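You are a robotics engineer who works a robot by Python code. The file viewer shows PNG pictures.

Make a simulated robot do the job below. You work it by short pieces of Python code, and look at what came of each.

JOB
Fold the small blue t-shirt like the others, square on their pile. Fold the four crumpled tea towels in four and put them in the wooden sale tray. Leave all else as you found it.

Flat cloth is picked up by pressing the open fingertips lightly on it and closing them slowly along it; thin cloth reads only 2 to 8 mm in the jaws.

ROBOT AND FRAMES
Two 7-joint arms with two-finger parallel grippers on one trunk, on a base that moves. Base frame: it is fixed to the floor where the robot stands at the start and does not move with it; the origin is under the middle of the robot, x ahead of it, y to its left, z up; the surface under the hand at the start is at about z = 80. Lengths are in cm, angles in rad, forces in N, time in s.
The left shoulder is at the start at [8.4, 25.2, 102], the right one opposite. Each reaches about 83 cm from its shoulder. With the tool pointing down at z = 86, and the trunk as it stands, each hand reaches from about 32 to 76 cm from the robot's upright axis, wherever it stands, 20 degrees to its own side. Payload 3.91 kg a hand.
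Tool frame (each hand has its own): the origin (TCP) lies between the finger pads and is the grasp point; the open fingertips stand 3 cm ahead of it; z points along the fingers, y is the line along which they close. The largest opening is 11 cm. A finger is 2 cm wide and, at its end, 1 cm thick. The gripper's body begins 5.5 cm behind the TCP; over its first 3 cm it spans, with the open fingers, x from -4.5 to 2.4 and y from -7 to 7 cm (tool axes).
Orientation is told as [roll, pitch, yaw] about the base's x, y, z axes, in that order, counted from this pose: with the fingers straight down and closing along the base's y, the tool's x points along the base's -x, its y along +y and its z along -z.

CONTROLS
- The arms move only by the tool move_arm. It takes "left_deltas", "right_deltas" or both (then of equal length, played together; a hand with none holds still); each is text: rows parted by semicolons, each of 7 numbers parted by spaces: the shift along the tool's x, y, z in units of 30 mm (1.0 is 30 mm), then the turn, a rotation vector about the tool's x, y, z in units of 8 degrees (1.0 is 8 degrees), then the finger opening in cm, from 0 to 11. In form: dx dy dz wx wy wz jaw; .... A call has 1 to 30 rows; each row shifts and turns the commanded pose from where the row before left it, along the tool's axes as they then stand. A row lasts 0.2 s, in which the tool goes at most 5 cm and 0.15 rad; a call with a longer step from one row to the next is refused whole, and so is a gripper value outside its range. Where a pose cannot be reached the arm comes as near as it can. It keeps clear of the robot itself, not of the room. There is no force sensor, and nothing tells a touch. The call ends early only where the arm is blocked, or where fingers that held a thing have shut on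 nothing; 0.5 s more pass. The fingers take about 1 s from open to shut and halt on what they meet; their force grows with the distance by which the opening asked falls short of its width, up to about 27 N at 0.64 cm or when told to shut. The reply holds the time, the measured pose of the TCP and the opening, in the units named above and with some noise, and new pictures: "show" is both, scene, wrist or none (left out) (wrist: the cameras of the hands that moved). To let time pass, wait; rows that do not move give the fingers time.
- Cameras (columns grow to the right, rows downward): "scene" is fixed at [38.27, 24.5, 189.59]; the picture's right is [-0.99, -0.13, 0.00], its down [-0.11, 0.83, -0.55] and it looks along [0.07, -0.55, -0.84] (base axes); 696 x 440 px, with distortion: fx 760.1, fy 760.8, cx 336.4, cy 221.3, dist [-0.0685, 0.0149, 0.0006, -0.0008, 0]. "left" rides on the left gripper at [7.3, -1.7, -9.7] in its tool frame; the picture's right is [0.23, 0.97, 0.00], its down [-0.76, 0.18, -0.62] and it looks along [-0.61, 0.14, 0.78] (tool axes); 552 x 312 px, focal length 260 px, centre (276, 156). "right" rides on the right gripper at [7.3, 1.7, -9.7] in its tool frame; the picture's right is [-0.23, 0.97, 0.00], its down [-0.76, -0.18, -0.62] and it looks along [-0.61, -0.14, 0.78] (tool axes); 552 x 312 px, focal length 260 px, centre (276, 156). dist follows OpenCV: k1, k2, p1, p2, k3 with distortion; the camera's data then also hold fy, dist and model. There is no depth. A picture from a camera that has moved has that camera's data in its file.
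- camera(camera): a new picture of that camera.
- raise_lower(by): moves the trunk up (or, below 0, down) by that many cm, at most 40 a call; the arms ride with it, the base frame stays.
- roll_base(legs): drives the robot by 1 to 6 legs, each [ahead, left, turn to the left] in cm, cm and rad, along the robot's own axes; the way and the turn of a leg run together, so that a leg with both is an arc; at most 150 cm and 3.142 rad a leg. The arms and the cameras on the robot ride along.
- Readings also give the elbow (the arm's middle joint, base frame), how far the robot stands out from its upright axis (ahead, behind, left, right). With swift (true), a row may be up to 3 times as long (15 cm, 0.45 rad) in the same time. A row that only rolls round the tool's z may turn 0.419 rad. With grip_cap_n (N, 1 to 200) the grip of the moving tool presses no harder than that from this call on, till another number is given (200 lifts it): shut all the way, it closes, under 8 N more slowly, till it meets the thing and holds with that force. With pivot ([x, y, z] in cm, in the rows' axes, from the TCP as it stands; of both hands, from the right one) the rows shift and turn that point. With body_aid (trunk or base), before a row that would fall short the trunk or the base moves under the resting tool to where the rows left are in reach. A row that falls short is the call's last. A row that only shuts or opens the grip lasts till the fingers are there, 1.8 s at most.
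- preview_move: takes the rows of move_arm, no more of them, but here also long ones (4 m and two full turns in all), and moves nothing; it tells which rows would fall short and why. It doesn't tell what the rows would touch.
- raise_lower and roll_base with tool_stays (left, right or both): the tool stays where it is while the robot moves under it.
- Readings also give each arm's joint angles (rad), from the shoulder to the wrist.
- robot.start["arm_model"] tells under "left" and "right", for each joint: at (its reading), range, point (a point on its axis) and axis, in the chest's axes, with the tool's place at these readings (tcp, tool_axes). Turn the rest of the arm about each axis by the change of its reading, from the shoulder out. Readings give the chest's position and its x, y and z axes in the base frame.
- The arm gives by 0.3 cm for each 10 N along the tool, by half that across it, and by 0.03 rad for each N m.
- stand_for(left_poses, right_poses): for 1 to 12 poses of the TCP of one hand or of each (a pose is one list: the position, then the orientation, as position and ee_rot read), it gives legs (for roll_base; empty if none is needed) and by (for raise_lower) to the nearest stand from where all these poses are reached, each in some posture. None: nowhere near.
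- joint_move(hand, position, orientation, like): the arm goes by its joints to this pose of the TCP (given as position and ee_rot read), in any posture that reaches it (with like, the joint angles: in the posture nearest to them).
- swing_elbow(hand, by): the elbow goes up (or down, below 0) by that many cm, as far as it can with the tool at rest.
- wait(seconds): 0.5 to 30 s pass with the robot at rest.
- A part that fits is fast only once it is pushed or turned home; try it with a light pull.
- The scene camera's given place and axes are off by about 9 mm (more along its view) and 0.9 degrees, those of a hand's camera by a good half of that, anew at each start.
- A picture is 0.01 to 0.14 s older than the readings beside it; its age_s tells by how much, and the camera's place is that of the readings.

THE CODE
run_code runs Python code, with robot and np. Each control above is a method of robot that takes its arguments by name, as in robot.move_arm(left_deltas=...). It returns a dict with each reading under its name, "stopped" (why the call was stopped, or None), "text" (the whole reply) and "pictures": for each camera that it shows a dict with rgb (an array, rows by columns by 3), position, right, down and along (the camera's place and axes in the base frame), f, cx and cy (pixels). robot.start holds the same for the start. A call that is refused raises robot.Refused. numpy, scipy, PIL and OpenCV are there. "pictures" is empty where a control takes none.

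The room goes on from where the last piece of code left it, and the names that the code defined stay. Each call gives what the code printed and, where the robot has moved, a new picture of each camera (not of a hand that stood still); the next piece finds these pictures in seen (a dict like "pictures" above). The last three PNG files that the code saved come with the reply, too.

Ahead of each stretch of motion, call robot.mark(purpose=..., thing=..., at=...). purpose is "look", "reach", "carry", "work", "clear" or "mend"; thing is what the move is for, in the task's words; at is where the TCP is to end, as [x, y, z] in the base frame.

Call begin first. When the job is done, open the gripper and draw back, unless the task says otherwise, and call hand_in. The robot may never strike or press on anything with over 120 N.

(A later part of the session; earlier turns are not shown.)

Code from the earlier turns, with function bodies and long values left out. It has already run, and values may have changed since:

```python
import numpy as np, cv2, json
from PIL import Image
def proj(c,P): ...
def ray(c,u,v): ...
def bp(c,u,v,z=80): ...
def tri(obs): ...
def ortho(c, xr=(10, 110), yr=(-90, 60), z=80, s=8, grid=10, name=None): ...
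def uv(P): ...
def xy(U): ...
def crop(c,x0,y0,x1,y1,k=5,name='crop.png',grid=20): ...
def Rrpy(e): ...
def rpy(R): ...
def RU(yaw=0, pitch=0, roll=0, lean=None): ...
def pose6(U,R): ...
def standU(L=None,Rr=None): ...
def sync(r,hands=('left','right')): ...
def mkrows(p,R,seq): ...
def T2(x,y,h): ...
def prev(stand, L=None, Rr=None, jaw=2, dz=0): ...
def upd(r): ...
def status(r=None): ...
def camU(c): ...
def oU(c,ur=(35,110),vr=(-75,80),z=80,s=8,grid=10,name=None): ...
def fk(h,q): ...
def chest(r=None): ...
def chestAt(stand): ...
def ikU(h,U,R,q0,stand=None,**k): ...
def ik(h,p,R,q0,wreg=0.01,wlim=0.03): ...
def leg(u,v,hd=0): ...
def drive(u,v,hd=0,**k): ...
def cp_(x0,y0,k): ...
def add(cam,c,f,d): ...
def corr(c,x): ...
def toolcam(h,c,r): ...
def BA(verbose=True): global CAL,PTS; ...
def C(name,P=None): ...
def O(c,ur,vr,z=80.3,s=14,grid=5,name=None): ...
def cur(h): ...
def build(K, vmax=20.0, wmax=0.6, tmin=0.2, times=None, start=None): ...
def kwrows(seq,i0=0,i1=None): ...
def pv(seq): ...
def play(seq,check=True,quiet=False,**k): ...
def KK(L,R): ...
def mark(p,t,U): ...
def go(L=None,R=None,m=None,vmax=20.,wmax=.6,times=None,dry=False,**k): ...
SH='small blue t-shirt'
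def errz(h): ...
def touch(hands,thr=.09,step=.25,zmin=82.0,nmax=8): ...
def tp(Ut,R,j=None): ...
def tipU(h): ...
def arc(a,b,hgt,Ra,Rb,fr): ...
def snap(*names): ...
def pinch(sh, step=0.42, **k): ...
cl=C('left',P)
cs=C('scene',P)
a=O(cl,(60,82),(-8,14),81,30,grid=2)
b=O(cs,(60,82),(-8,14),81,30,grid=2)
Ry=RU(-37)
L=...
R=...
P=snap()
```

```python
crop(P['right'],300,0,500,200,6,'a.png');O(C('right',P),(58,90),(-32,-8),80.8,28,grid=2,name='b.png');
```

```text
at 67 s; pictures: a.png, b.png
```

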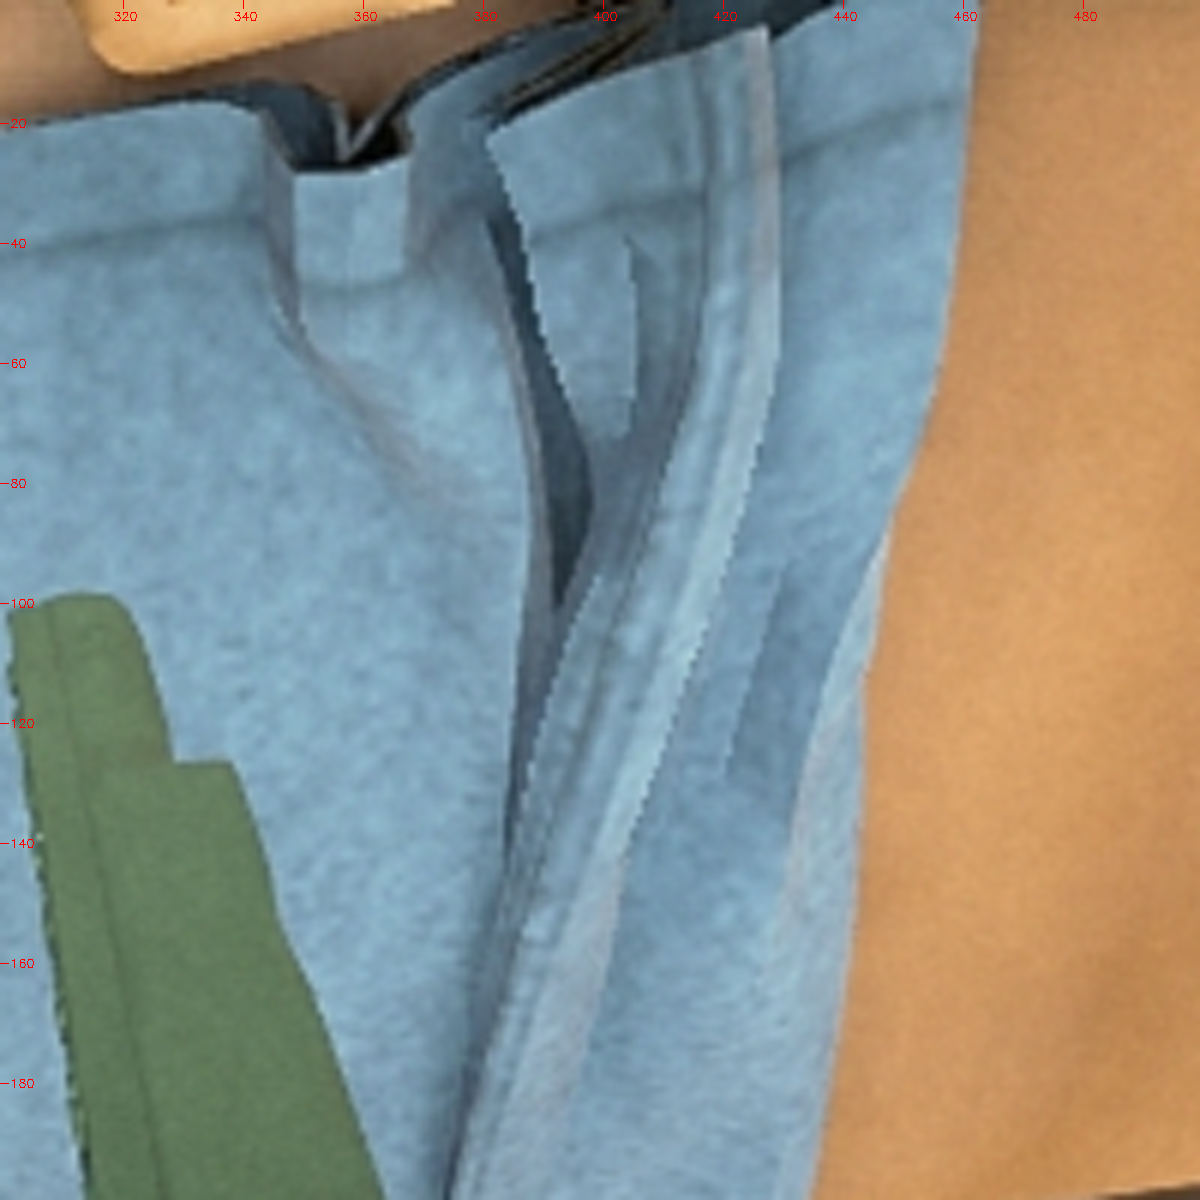

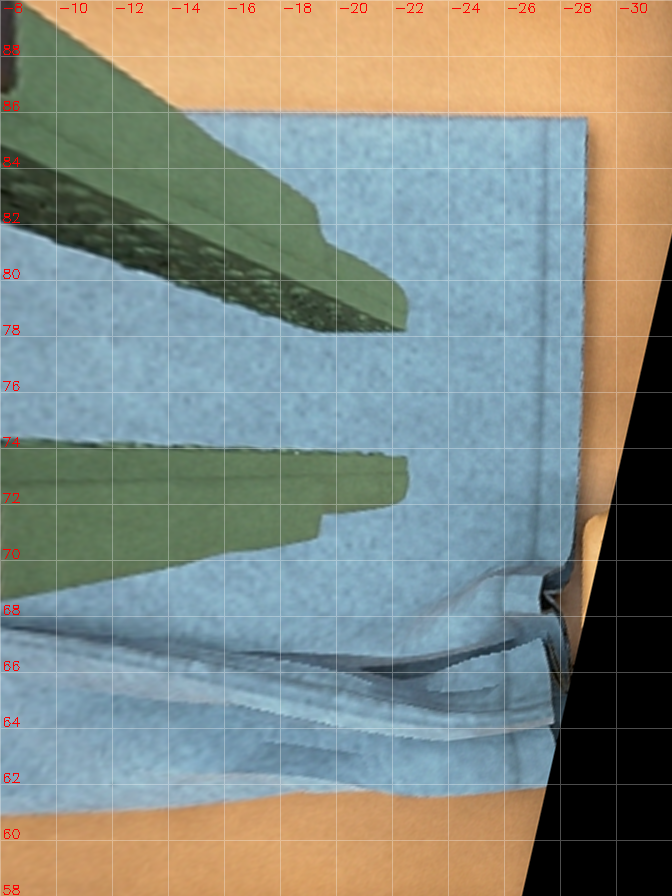

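```python
Ry=RU(90)
R=[([64,-25.6,88],Ry,0.4),([62.7,-25.6,84.6],Ry,.4),([62.6,-25.6,83.75],Ry,.4),([61.7,-25.6,83.72],Ry,.4),([60.8,-25.6,83.75],Ry,.4),([60.7,-25.6,85],Ry,.4),([61.3,-25.4,84.5],Ry,.4),([64,-25.2,84.3],Ry,.4),([68.2,-25.2,84.25],Ry,.4),([70.5,-25.5,86.5],Ry,1.2),([75,-26.5,91],Ry,2.4)]
r=go(None,R,vmax=[16,10,4,4,4,5,4,6,6,10,14],m=('work',SH))
P=snap()
O(C('scene',P),(52,100),(-32,20),81,18,name='b.png');
```

```text
rows 21
t 71.8 stopped None base [ 19.4 -10.2] -0.4 chest [18.76, -18.15, 114.48] bow 26.9
  left [78.03  1.96 90.93] ypr [-69.9   0.   -0.2] open 2.83 err [ 0.03 -0.04 -0.07] 0.3 q [ 2.05  0.4  -1.7   1.34  1.61 -1.45 -0.28] elb [ 58.  25. 114.]
  right [ 74.99 -26.4   91.08] ypr [90.2 -0.1  0.1] open 2.35 err [-0.01  0.1   0.08] 0.3 q [ 1.96  0.54 -1.56  1.53  1.51 -1.54 -0.59] elb [ 55. -50. 111.]
at 72 s; pictures: scene, right, b.png
```

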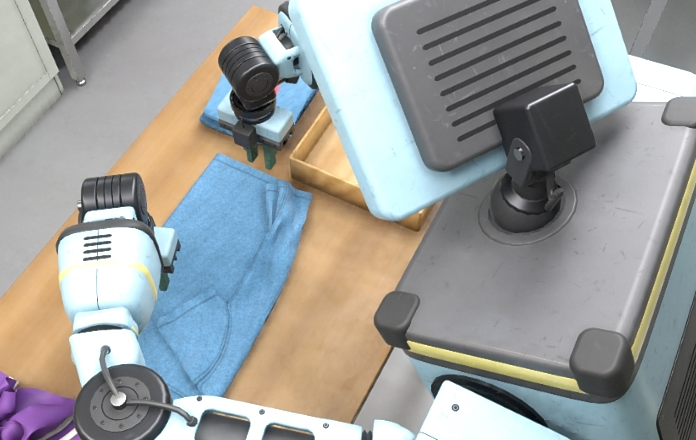

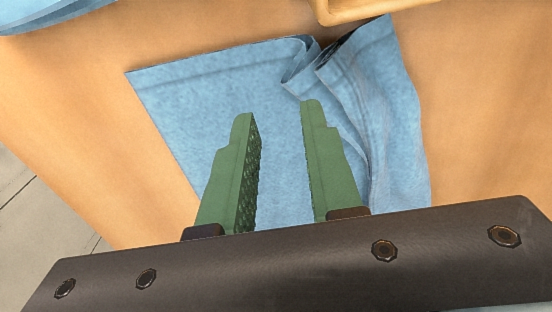

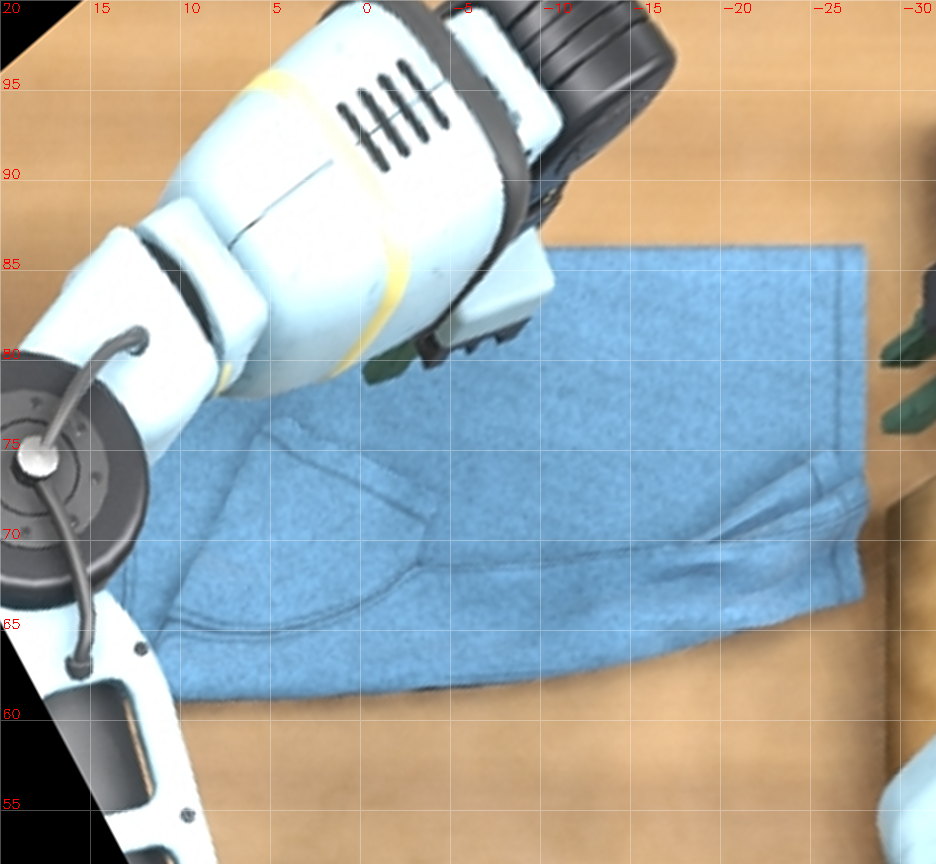

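```python
crop(P['right'],240,0,460,200,6,'a.png');O(C('right',P),(58,90),(-32,-8),80.8,28,grid=2,name='b.png');
```

```text
at 72 s; pictures: a.png, b.png
```

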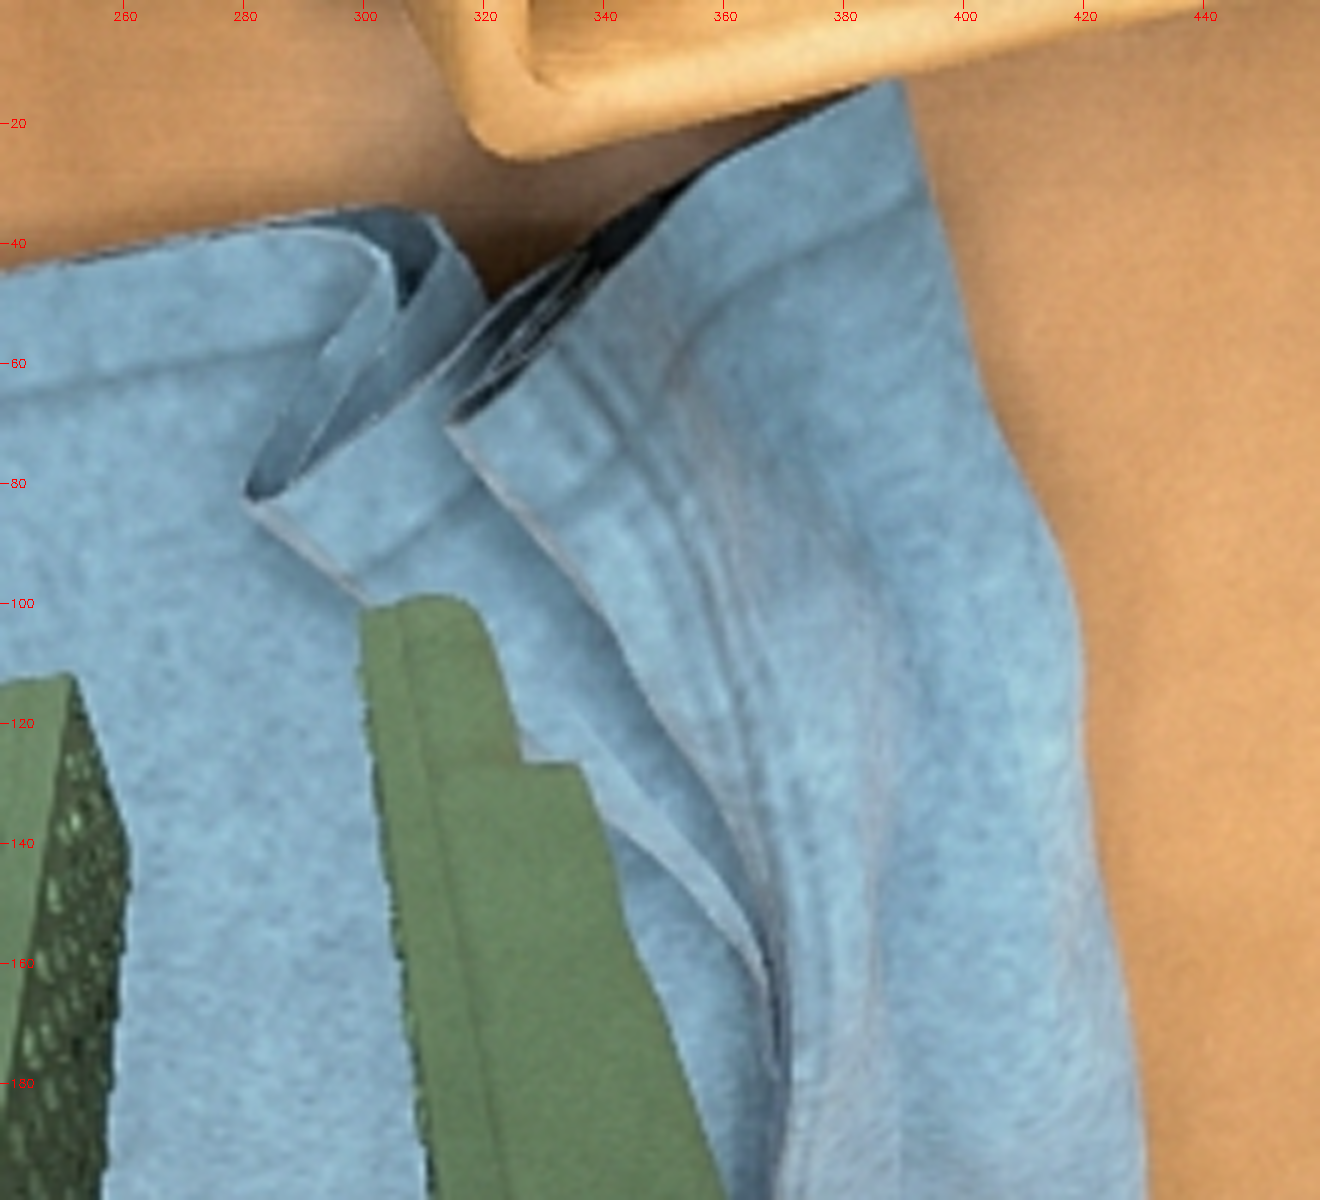

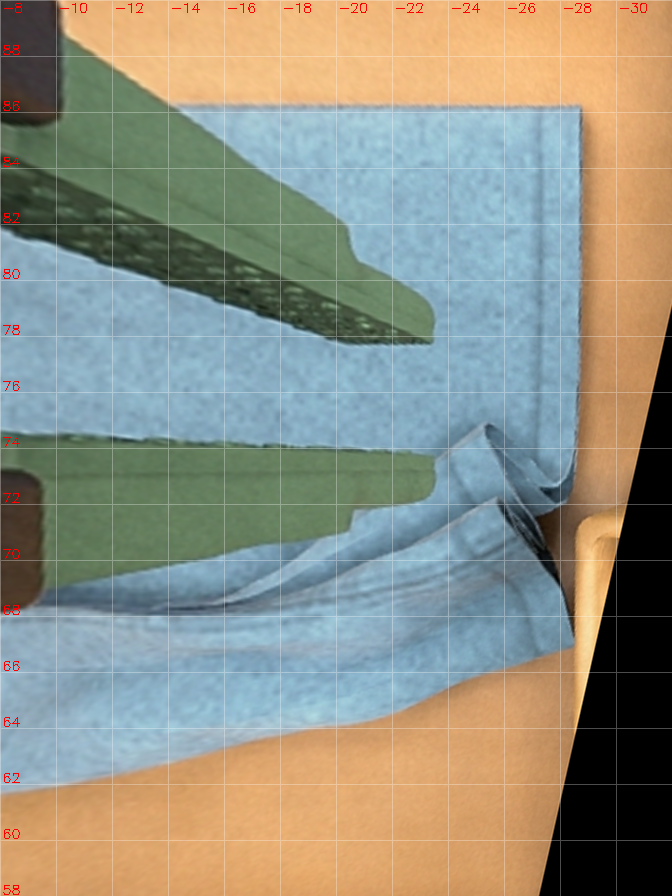

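```python
Ry=RU(90)
r=go(None,[([68.5,-26,87],Ry,0.4),([67.7,-26,84.6],Ry,.4),([67.6,-26,83.7],Ry,.4)],vmax=[14,8,4],m=('mend',SH))
touch(['right'],thr=.06,step=.15,zmin=83.2)
z=cur('right')[0][2]
r=go(None,[([61.3,-26.2,z],),([61.3,-26.2,z+2],),([66,-26.4,89.5],None,1.5),([75,-26.5,91],Ry,2.4)],vmax=[5,6,14,16],m=('mend',SH))
P=snap()
O(C('scene',P),(52,100),(-32,20),81,18,name='b.png');
```

```text
rows 6
t 73.4 stopped None base [ 19.4 -10.2] -0.4 chest [18.74, -18.15, 114.61] bow 26.8
  left [78.04  1.97 90.94] ypr [-69.9   0.   -0.2] open 2.83 err [ 0.04 -0.03 -0.06] 0.3 q [ 2.05  0.4  -1.7   1.34  1.61 -1.45 -0.28] elb [ 58.  25. 114.]
  right [ 67.64 -25.96  83.76] ypr [90.1  0.2  0. ] open 0.39 err [0.04 0.04 0.06] 0.2 q [ 1.83  0.63 -1.64  1.8   1.36 -1.43 -0.39] elb [ 54. -53. 108.]
rows 13
t 76.6 stopped None base [ 19.4 -10.2] -0.4 chest [18.74, -18.15, 114.56] bow 26.8
  left [78.03  1.96 90.94] ypr [-69.9   0.   -0.2] open 2.83 err [ 0.03 -0.04 -0.06] 0.3 q [ 2.05  0.4  -1.7   1.34  1.61 -1.45 -0.28] elb [ 58.  25. 114.]
  right [ 75.   -26.36  91.1 ] ypr [90.1 -0.2  0.1] open 2.35 err [-0.    0.14  0.1 ] 0.2 q [ 1.96  0.54 -1.57  1.52  1.51 -1.53 -0.59] elb [ 55. -50. 111.]
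at 77 s; pictures: scene, b.png
```

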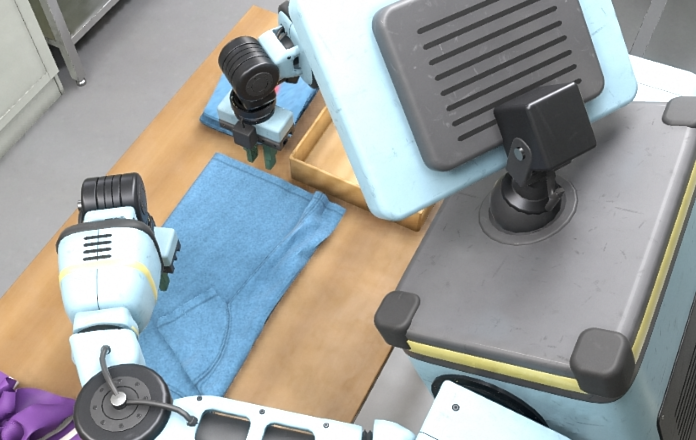

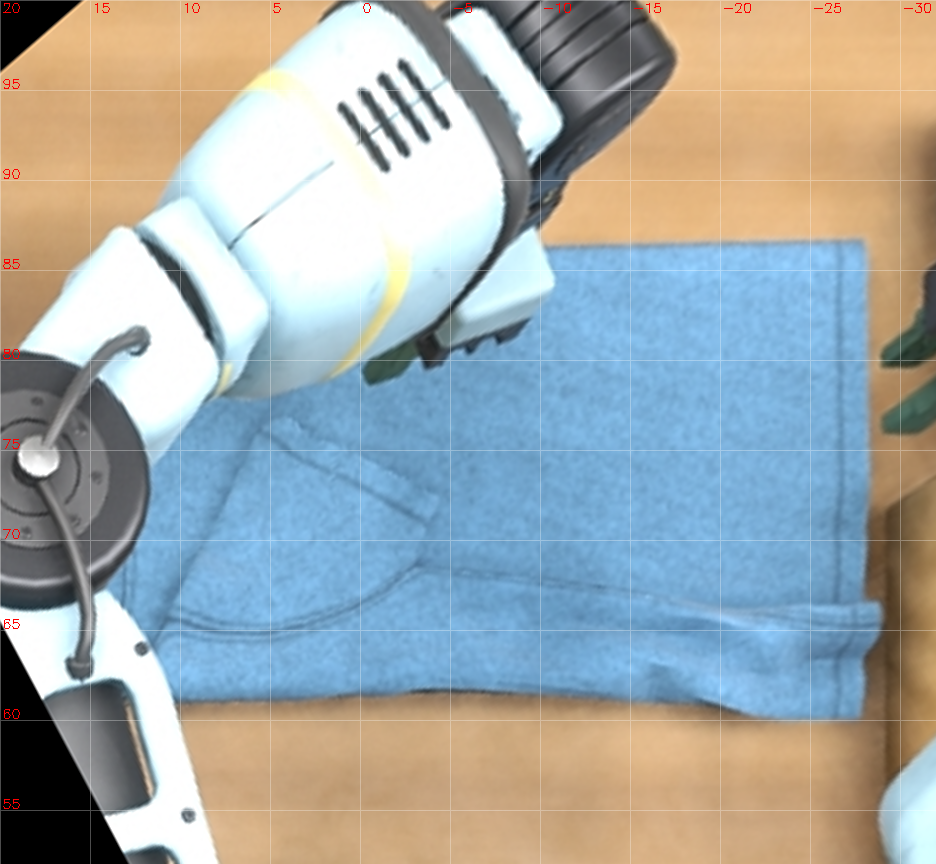

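```python
mark('reach',SH,[86,2,91]);drive(27.6,-10.2,0)
r=go([([91.0,1.6,87.5],RU(-122),2.5)],[([85.2,-26.4,87.5],RU(90),2.5)],m=('reach',SH),wmax=.7)
P=snap()
a=O(C('left',P),(80,102),(-8,14),80.35,30,grid=2);b=O(C('right',P),(72,94),(-34,-12),80.35,30,grid=2)
Image.fromarray(np.hstack([a,b])).save('a.png')
```

```text
t 78.0 stopped None base [ 27.7 -10.7] 0.3 chest [26.46, -21.08, 114.56] bow 26.9
  left [86.18  2.35 90.87] ypr [-69.5   0.   -0.3] open 2.83 err [0. 0. 0.] 0.0 q [ 2.05  0.4  -1.7   1.34  1.61 -1.45 -0.28] elb [ 66.  25. 114.]
  right [ 83.32 -26.06  91.01] ypr [90.5 -0.1  0.1] open 2.35 err [0. 0. 0.] 0.0 q [ 1.96  0.54 -1.57  1.53  1.51 -1.53 -0.59] elb [ 64. -50. 111.]
rows 7
t 79.7 stopped None base [ 27.7 -10.7] 0.3 chest [26.42, -21.06, 114.48] bow 26.9
  left [90.98  1.55 87.54] ypr [-1.221e+02 -1.000e-01 -3.000e-01] open 2.52 err [-0.02 -0.05  0.04] 0.3 q [ 1.97  0.25 -1.69  1.    1.59 -1.43 -1.38] elb [ 67.  20. 111.]
  right [ 85.18 -26.38  87.55] ypr [90.  -0.2  0.1] open 2.35 err [-0.02  0.02  0.05] 0.3 q [ 1.91  0.5  -1.58  1.42  1.47 -1.48 -0.65] elb [ 64. -49. 110.]
at 80 s; pictures: scene, right, left, a.png
```

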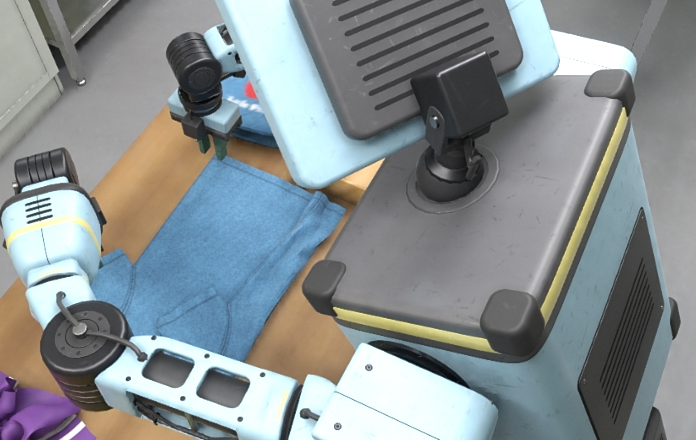

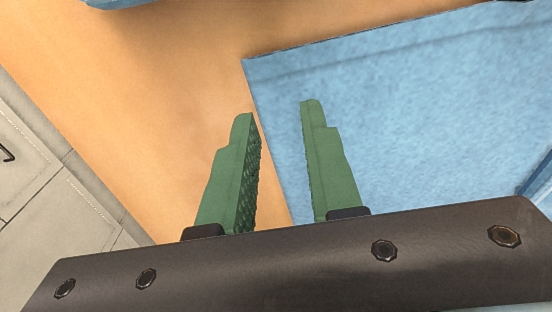

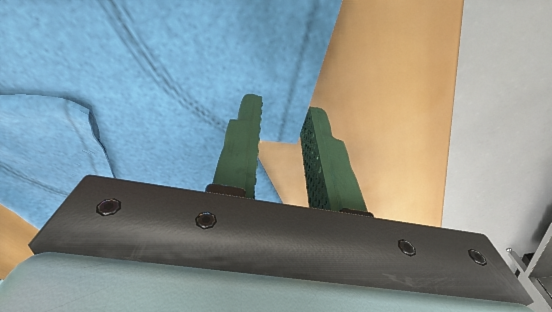

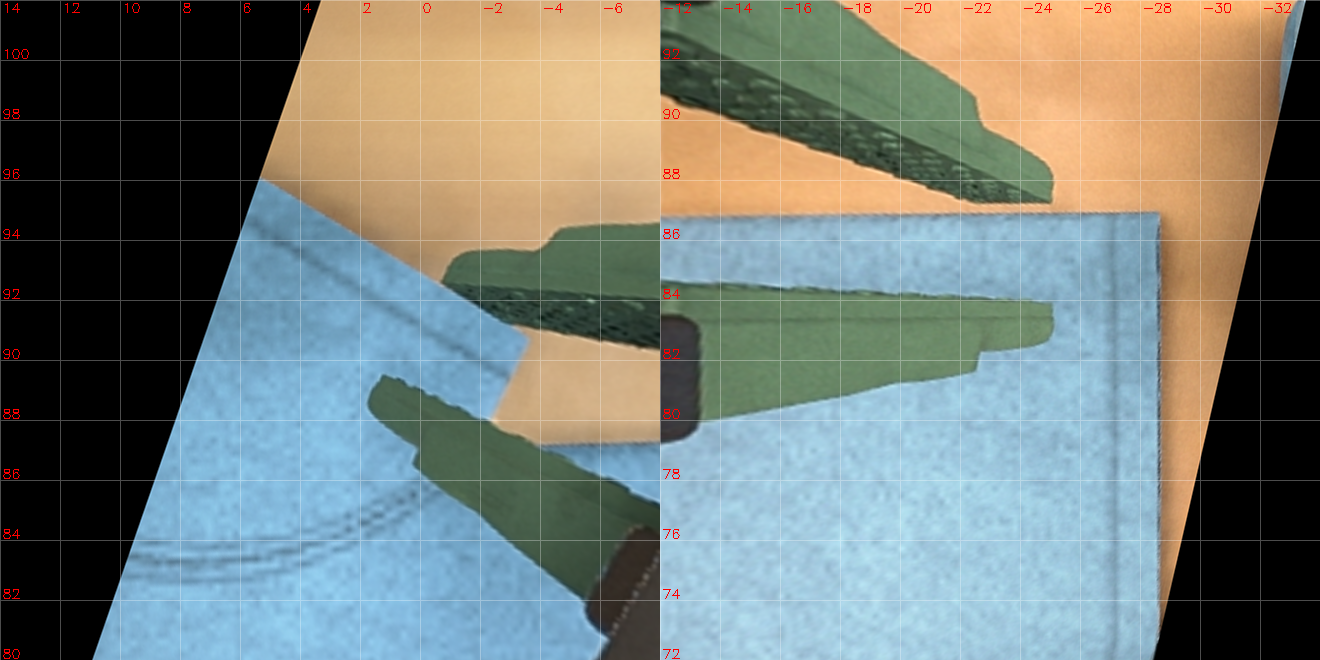

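```python
r=go([([92.35,1.95,85],),([92.35,1.95,83.15],)],[([85.5,-26.6,85],),([85.5,-26.6,83.5],)],m=('reach',SH),vmax=[10,5])
touch(['left','right'],step=.2)
P=snap('left','right')
mark('work',SH,cur('left')[0])
r=pinch({'left':(-.857,.516),'right':(-1,0)},step=.65)
Q=snap('left','right')
def pair(*Ps,box=(170,20,400,220),k=3,name='a.png',hs=('left','right')):
    Image.fromarray(np.vstack([np.hstack([crop(X[h],*box,k,'/tmp/t.png') for h in hs]) for X in Ps])).save(name)
pair(P,Q)
```

```text
rows 4
t 80.9 stopped None base [ 27.7 -10.7] 0.3 chest [26.37, -21.03, 114.47] bow 26.8
  left [92.34  1.91 83.37] ypr [-1.22e+02  0.00e+00 -1.00e-01] open 2.52 err [-0.01 -0.04  0.22] 0.1 q [ 1.9   0.18 -1.69  0.84  1.56 -1.37 -1.47] elb [ 67.  18. 108.]
  right [ 85.43 -26.62  83.69] ypr [89.9 -0.2  0.1] open 2.38 err [-0.07 -0.02  0.19] 0.3 q [ 1.84  0.48 -1.59  1.36  1.43 -1.43 -0.68] elb [ 64. -48. 107.]
rows 4
t 81.9 stopped None base [ 27.7 -10.7] 0.3 chest [26.36, -21.04, 114.53] bow 26.8
  left [91.42  2.42 83.34] ypr [-1.221e+02  1.000e-01  2.000e-01] open 0.22 err [-0.03 -0.07  0.19] 0.2 q [ 1.9   0.24 -1.69  0.94  1.55 -1.36 -1.42] elb [ 67.  20. 109.]
  right [ 84.44 -26.62  83.69] ypr [90.  -0.2 -0.1] open 0.0 err [-0.01 -0.02  0.19] 0.2 q [ 1.85  0.51 -1.61  1.42  1.43 -1.41 -0.64] elb [ 64. -49. 108.]
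at 82 s; pictures: scene, right, left, t.png, a.png
```

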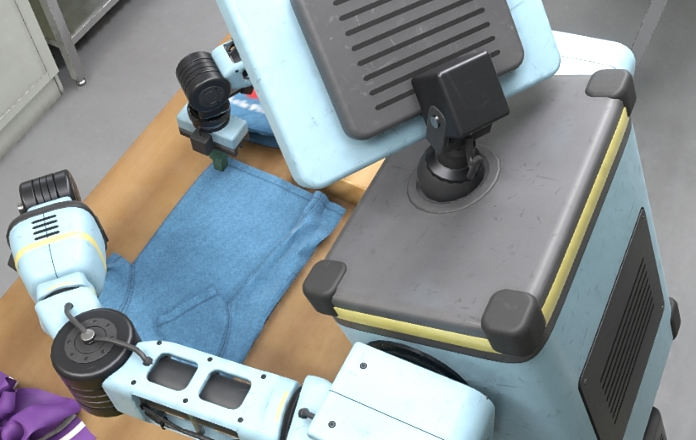

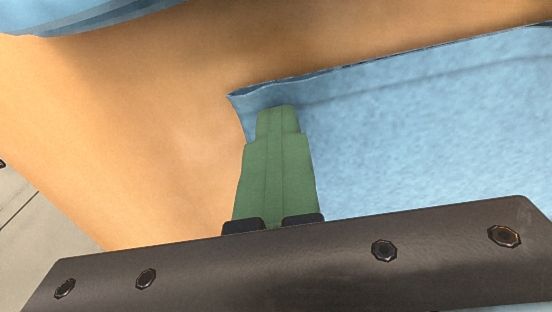

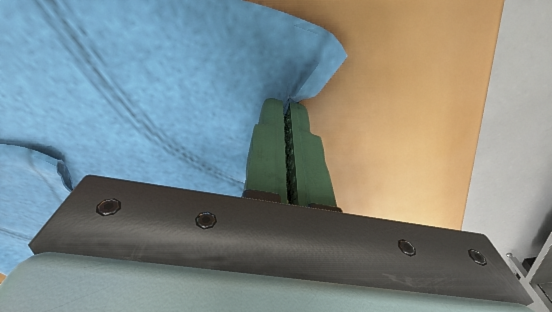

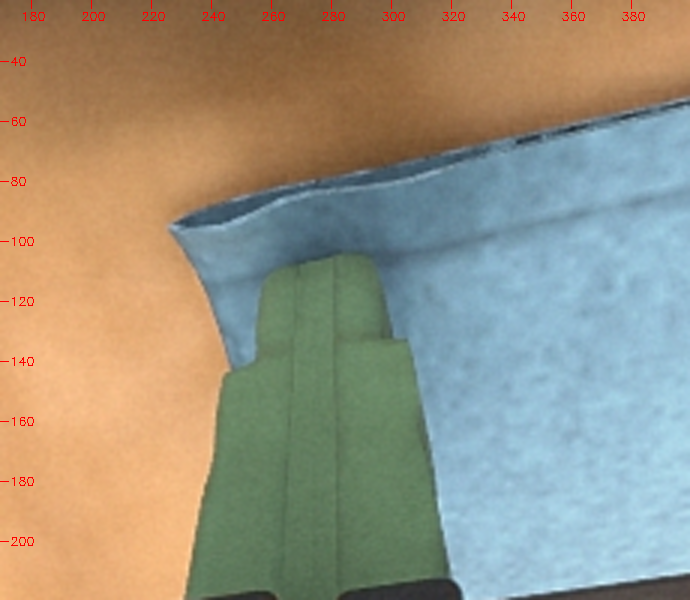

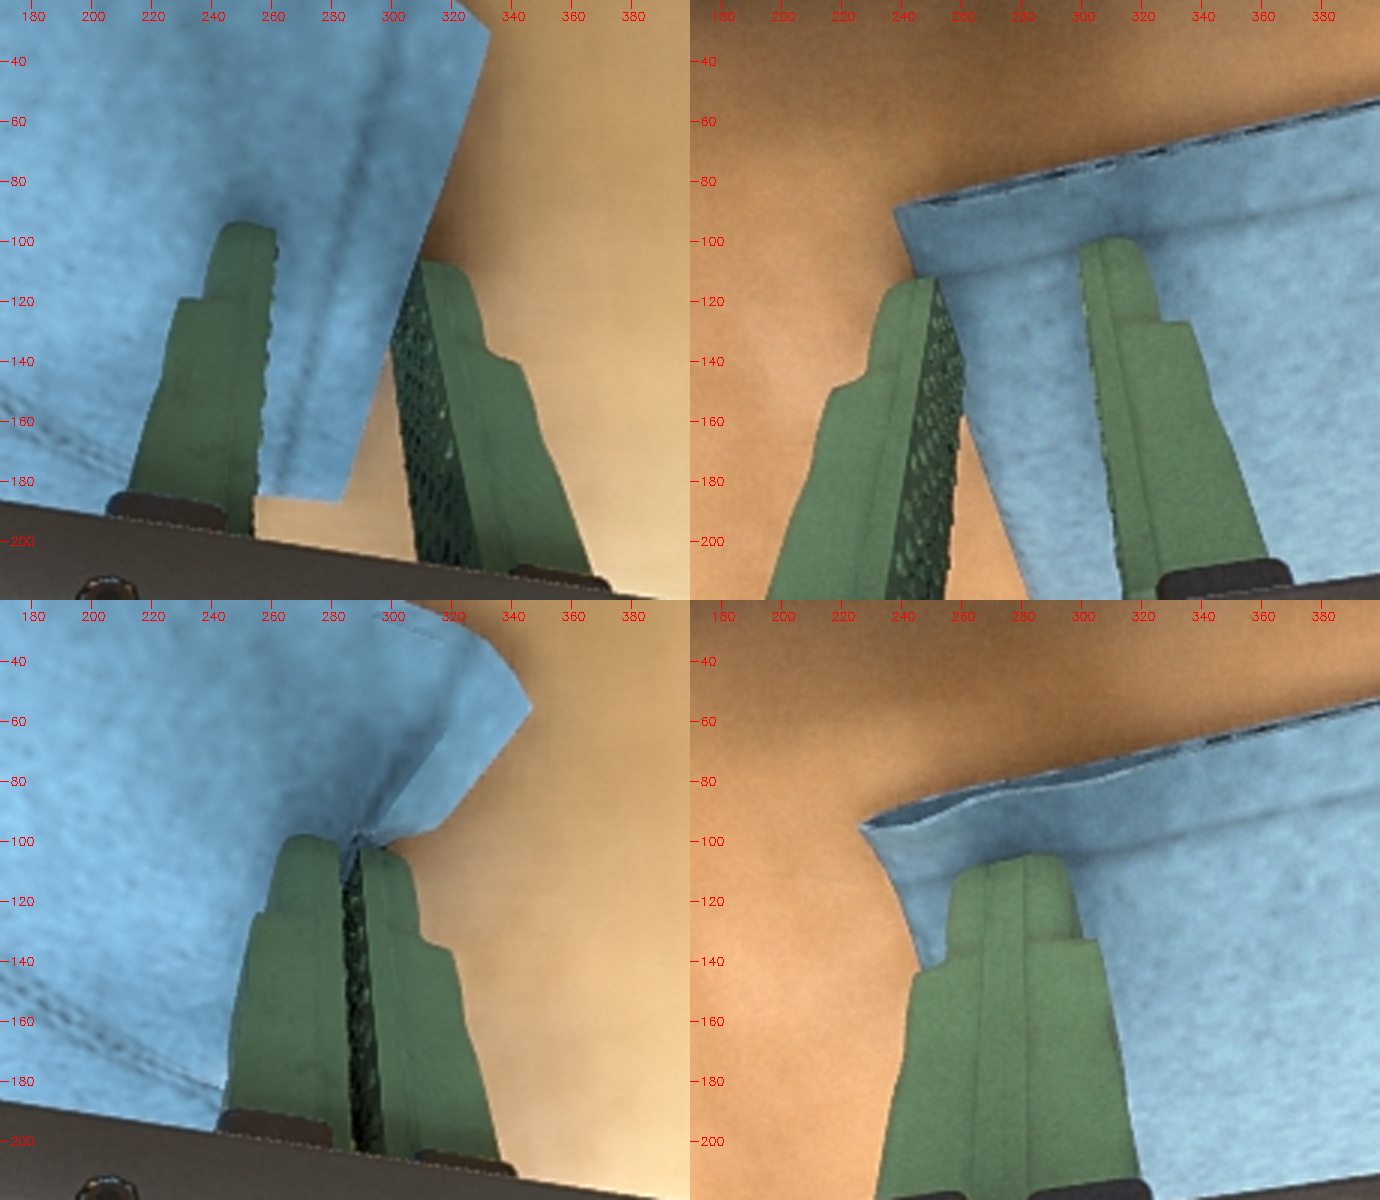

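```python
r=go(None,[([84.5,-26.6,84.8],None,0),([84.9,-26.6,85.0],None,3.2),([85.05,-26.6,84.4],None,3.2),([85.05,-26.6,83.55],None,3.2)],times=[.3,.5,.3,.3],m=('mend',SH))
touch(['right'],step=.15)
P=snap('left','right')
r=pinch({'right':(-1,0)},step=.42)
Q=snap('left','right');pair(P,Q,hs=('right',))
```

```text
rows 7
t 83.6 stopped None base [ 27.7 -10.7] 0.3 chest [26.37, -21.04, 114.54] bow 26.8
  left [91.41  2.45 83.35] ypr [-1.221e+02  1.000e-01  2.000e-01] open 0.22 err [-0.04 -0.04  0.2 ] 0.2 q [ 1.9   0.24 -1.69  0.93  1.55 -1.36 -1.42] elb [ 67.  20. 109.]
  right [ 84.99 -26.61  83.7 ] ypr [90.  -0.2 -0.1] open 3.22 err [-0.06 -0.01  0.15] 0.2 q [ 1.85  0.5  -1.6   1.39  1.43 -1.42 -0.66] elb [ 64. -49. 108.]
rows 8
t 85.6 stopped None base [ 27.7 -10.7] 0.3 chest [26.37, -21.03, 114.54] bow 26.8
  left [91.4   2.46 83.34] ypr [-1.221e+02  1.000e-01  2.000e-01] open 0.22 err [-0.05 -0.03  0.19] 0.2 q [ 1.9   0.24 -1.69  0.93  1.55 -1.36 -1.42] elb [ 67.  20. 109.]
  right [ 83.6 -26.6  83.7] ypr [90.  -0.2 -0.2] open 0.42 err [-0.05  0.    0.15] 0.2 q [ 1.84  0.52 -1.61  1.47  1.42 -1.42 -0.62] elb [ 64. -50. 108.]
at 86 s; pictures: scene, right, t.png, a.png
```

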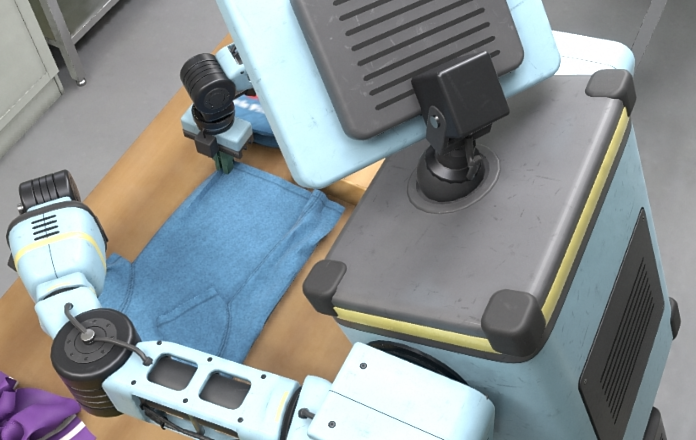

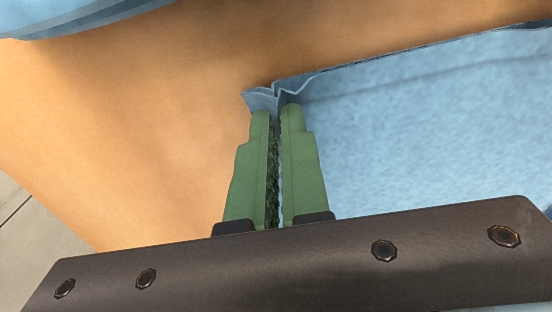

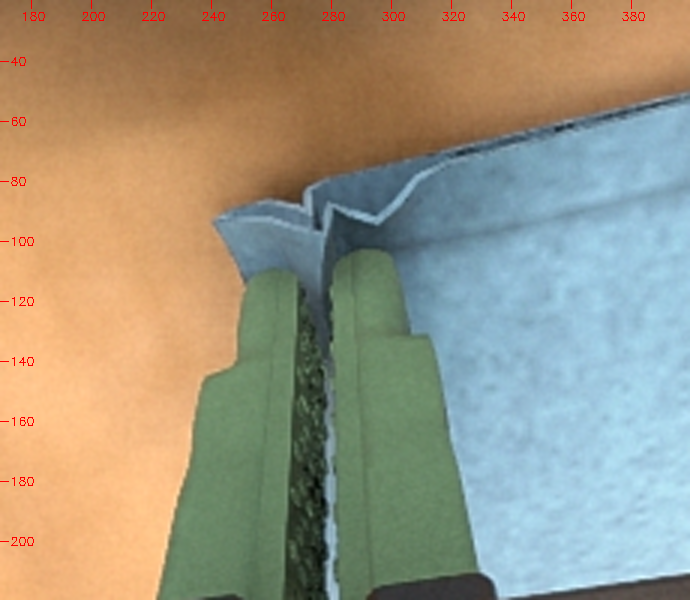

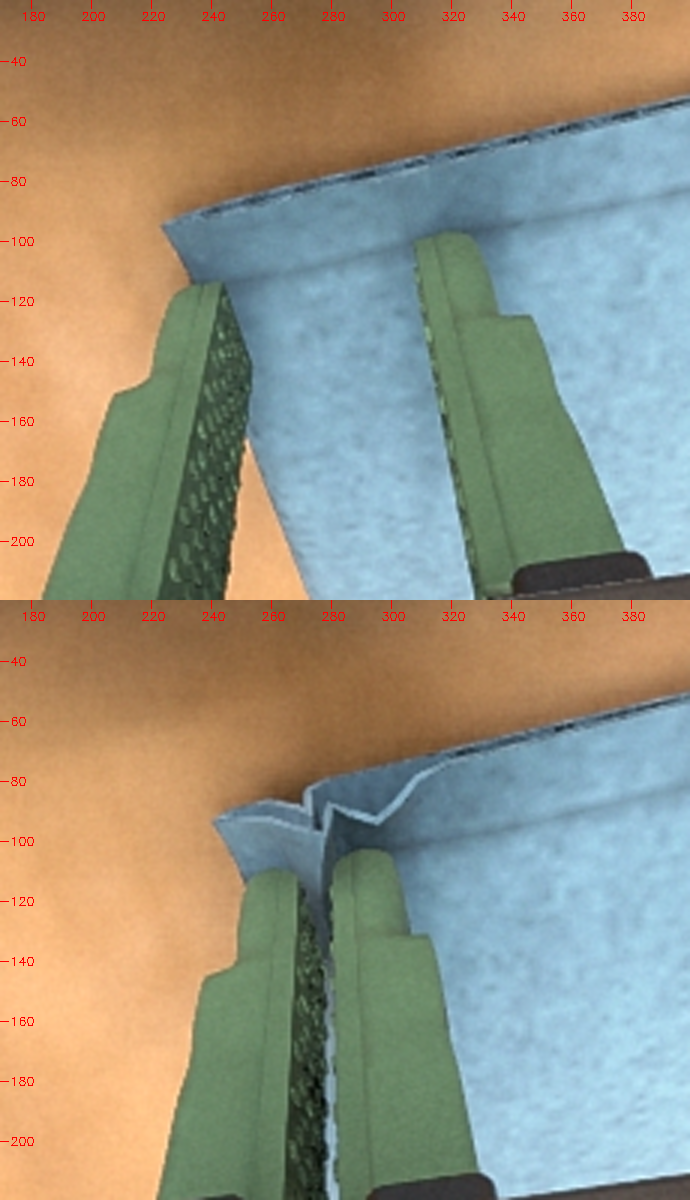

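```python
fr=np.linspace(0,1,9)[1:]
L=arc(tipU('left')+[0,0,.3],[68.8,2.4,82.4],7.0,RU(-122),RU(-58,lean=(211,45)),fr)
R=arc(tipU('right')+[0,0,.3],[77.9,-26.6,82.3],1.8,RU(90),RU(90,lean=(180,42)),fr)
r=go(L,R,vmax=10,m=('work',SH))
P=snap()
O(C('scene',P),(52,92),(-32,20),81,18,name='b.png');
```

```text
rows 16
t 89.3 stopped None base [ 27.7 -10.7] 0.3 chest [26.4, -21.05, 114.49] bow 26.8
  left [66.91  1.28 84.6 ] ypr [-58.3  -0.9  45.2] open 0.22 err [-0.08 -0.03  0.08] 0.3 q [ 1.99  0.24 -2.1   2.24  0.8  -1.89  1.09] elb [ 67.  20. 110.]
  right [ 75.86 -26.63  84.61] ypr [ 89.8  -0.1 -42. ] open 0.39 err [-0.03 -0.03  0.08] 0.2 q [ 1.75  0.76 -1.77  2.22  0.41 -1.4   0.09] elb [ 59. -56. 105.]
at 89 s; pictures: scene, right, left, b.png
```

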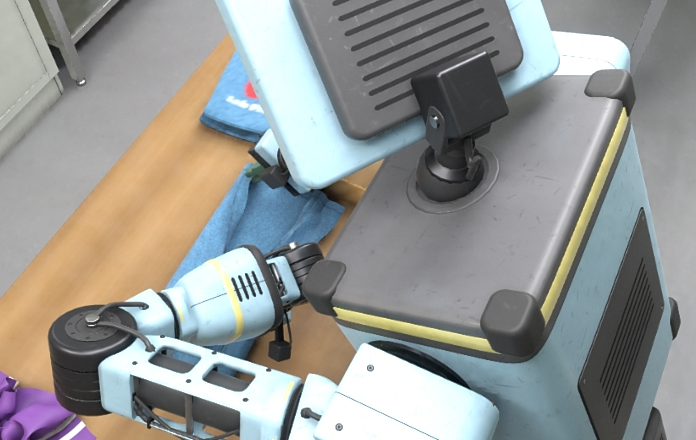

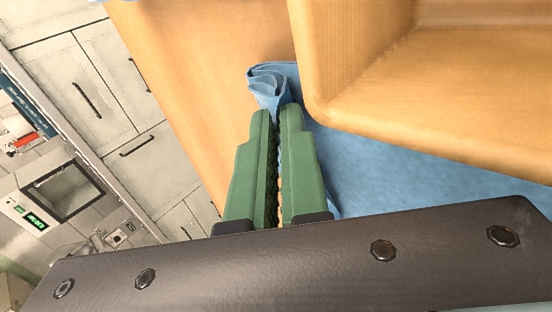

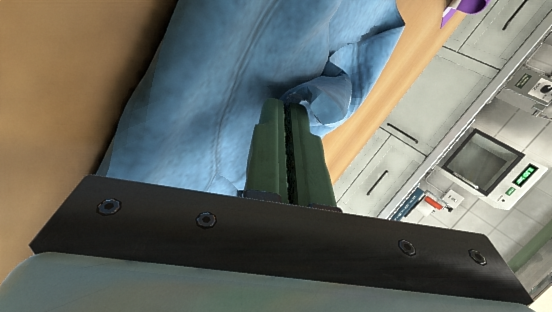

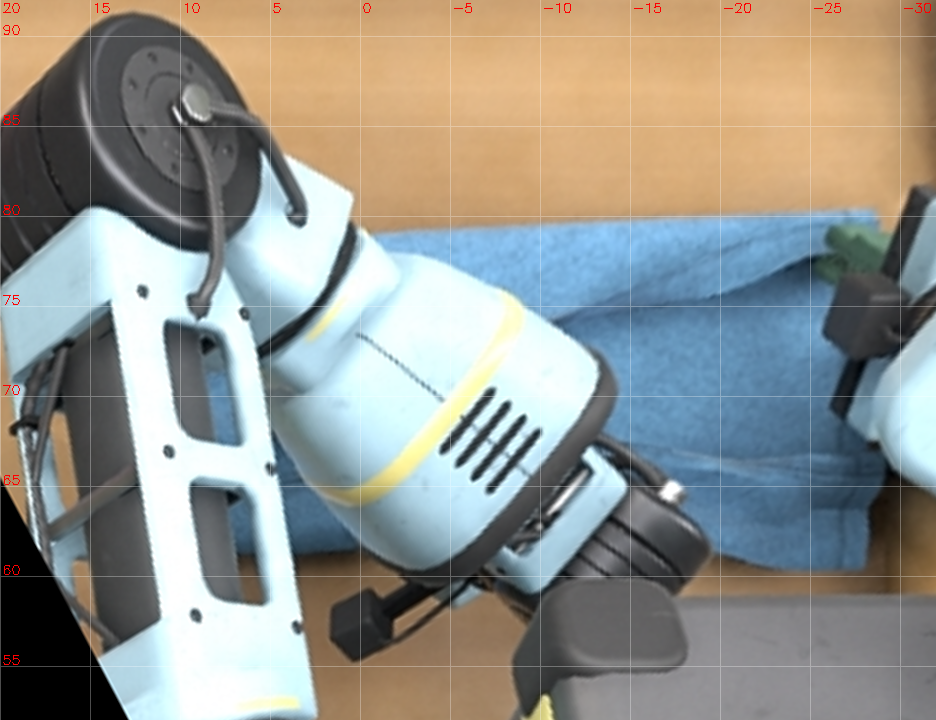

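```python
RL=RU(-58,lean=(211,45));RR=RU(90,lean=(180,42))
r=go([tp([68.8,2.4,82.3],RL)],[tp([76.0,-26.4,82.3],RR)],vmax=4,m=('work',SH))
seq={'left':[tp([68.7,2.3,82.6],RL,1.2),tp([68.4,2.1,83],RL,2),tp([67.8,1.8,83.2],RL,2.2),tp([67,1.3,83.6],RL,2.2),tp([66.2,.9,85],RL,2.2)],
'right':[tp([75.9,-26.4,82.6],RR,1.2),tp([75.6,-26.3,83],RR,2),tp([75,-26.2,83.2],RR,2.2),tp([74.2,-26,83.6],RR,2.2),tp([73.5,-25.8,85],RR,2.2)]}
mark('clear',SH,[70,10,96]);r=play(seq)
r=go([([66,3,92],RU(-60,lean=(211,22)),3),([70,12,97],RU(-80),3)],[([71.5,-25.5,91],RU(90,lean=(180,22)),2.4),([73,-27,94],RU(90),2.4)],wmax=.7)
P=snap()
O(C('scene',P),(52,92),(-32,20),81,18,name='b.png');
```

```text
rows 3
t 90.4 stopped None base [ 27.7 -10.7] 0.3 chest [26.43, -21.05, 114.45] bow 26.9
  left [66.9   1.25 84.48] ypr [-58.4  -0.9  45.1] open 0.22 err [-0.08 -0.06  0.06] 0.3 q [ 2.04  0.21 -2.14  2.24  0.84 -1.84  1.13] elb [ 67.  19. 112.]
  right [ 73.96 -26.38  84.55] ypr [ 89.8   0.  -42. ] open 0.39 err [-0.03  0.02  0.02] 0.2 q [ 1.73  0.76 -1.78  2.27  0.38 -1.45  0.12] elb [ 59. -56. 105.]
rows 5
t 92.0 stopped None base [ 27.7 -10.7] 0.3 chest [26.4, -21.05, 114.62] bow 26.7
  left [64.32 -0.26 87.07] ypr [-58.4  -1.   45.1] open 2.27 err [-0.06 -0.07 -0.05] 0.3 q [ 2.16  0.08 -2.16  2.3   1.01 -1.81  1.28] elb [ 67.  15. 116.]
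  right [ 71.43 -25.83  87.21] ypr [ 89.8   0.  -42. ] open 2.24 err [-0.06 -0.03 -0.02] 0.2 q [ 1.77  0.76 -1.78  2.38  0.42 -1.55  0.16] elb [ 59. -56. 106.]
rows 7
t 93.9 stopped None base [ 27.7 -10.7] 0.3 chest [26.4, -21.06, 114.61] bow 26.8
  left [70.   11.96 97.01] ypr [-79.7  -0.3  -0.2] open 2.97 err [ 0.   -0.04  0.01] 0.5 q [ 2.38  0.9  -1.9   2.13  1.72 -1.4  -0.21] elb [ 56.  39. 120.]
  right [ 72.94 -27.05  94.06] ypr [90.2  0.  -0.2] open 2.24 err [-0.06 -0.05  0.06] 0.3 q [ 1.96  0.72 -1.49  1.99  1.52 -1.62 -0.31] elb [ 61. -55. 112.]
at 94 s; pictures: scene, right, left, b.png
```

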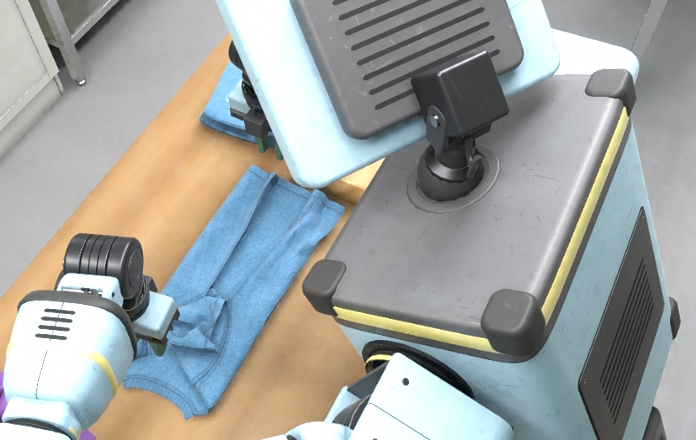

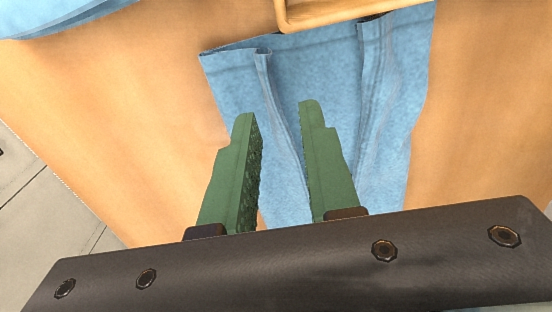

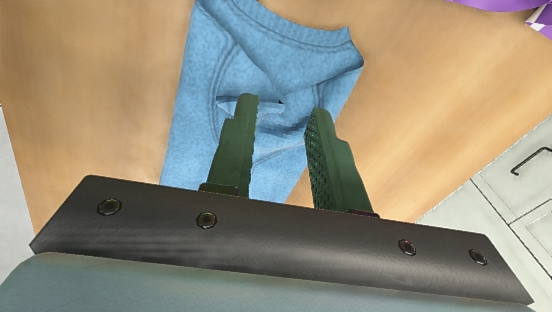

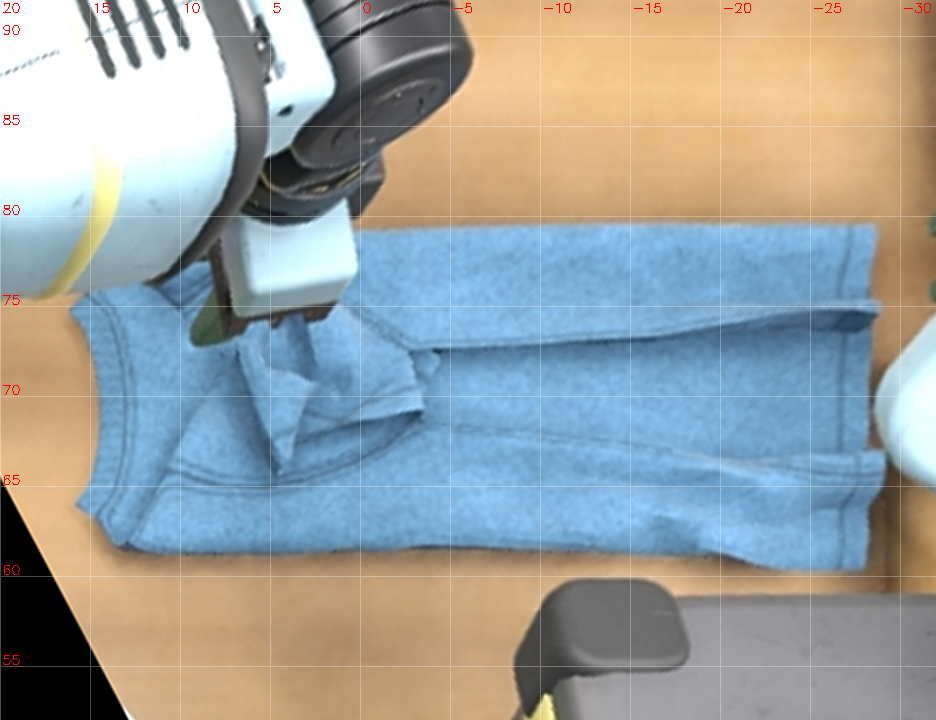

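```python
crop(P['scene'],130,260,270,400,7,'a.png');crop(P['left'],160,0,380,200,5,'b.png');O(C('left',P),(58,84),(-8,20),81,32,grid=2,name='c.png');
```

```text
at 94 s; pictures: a.png, b.png, c.png
```

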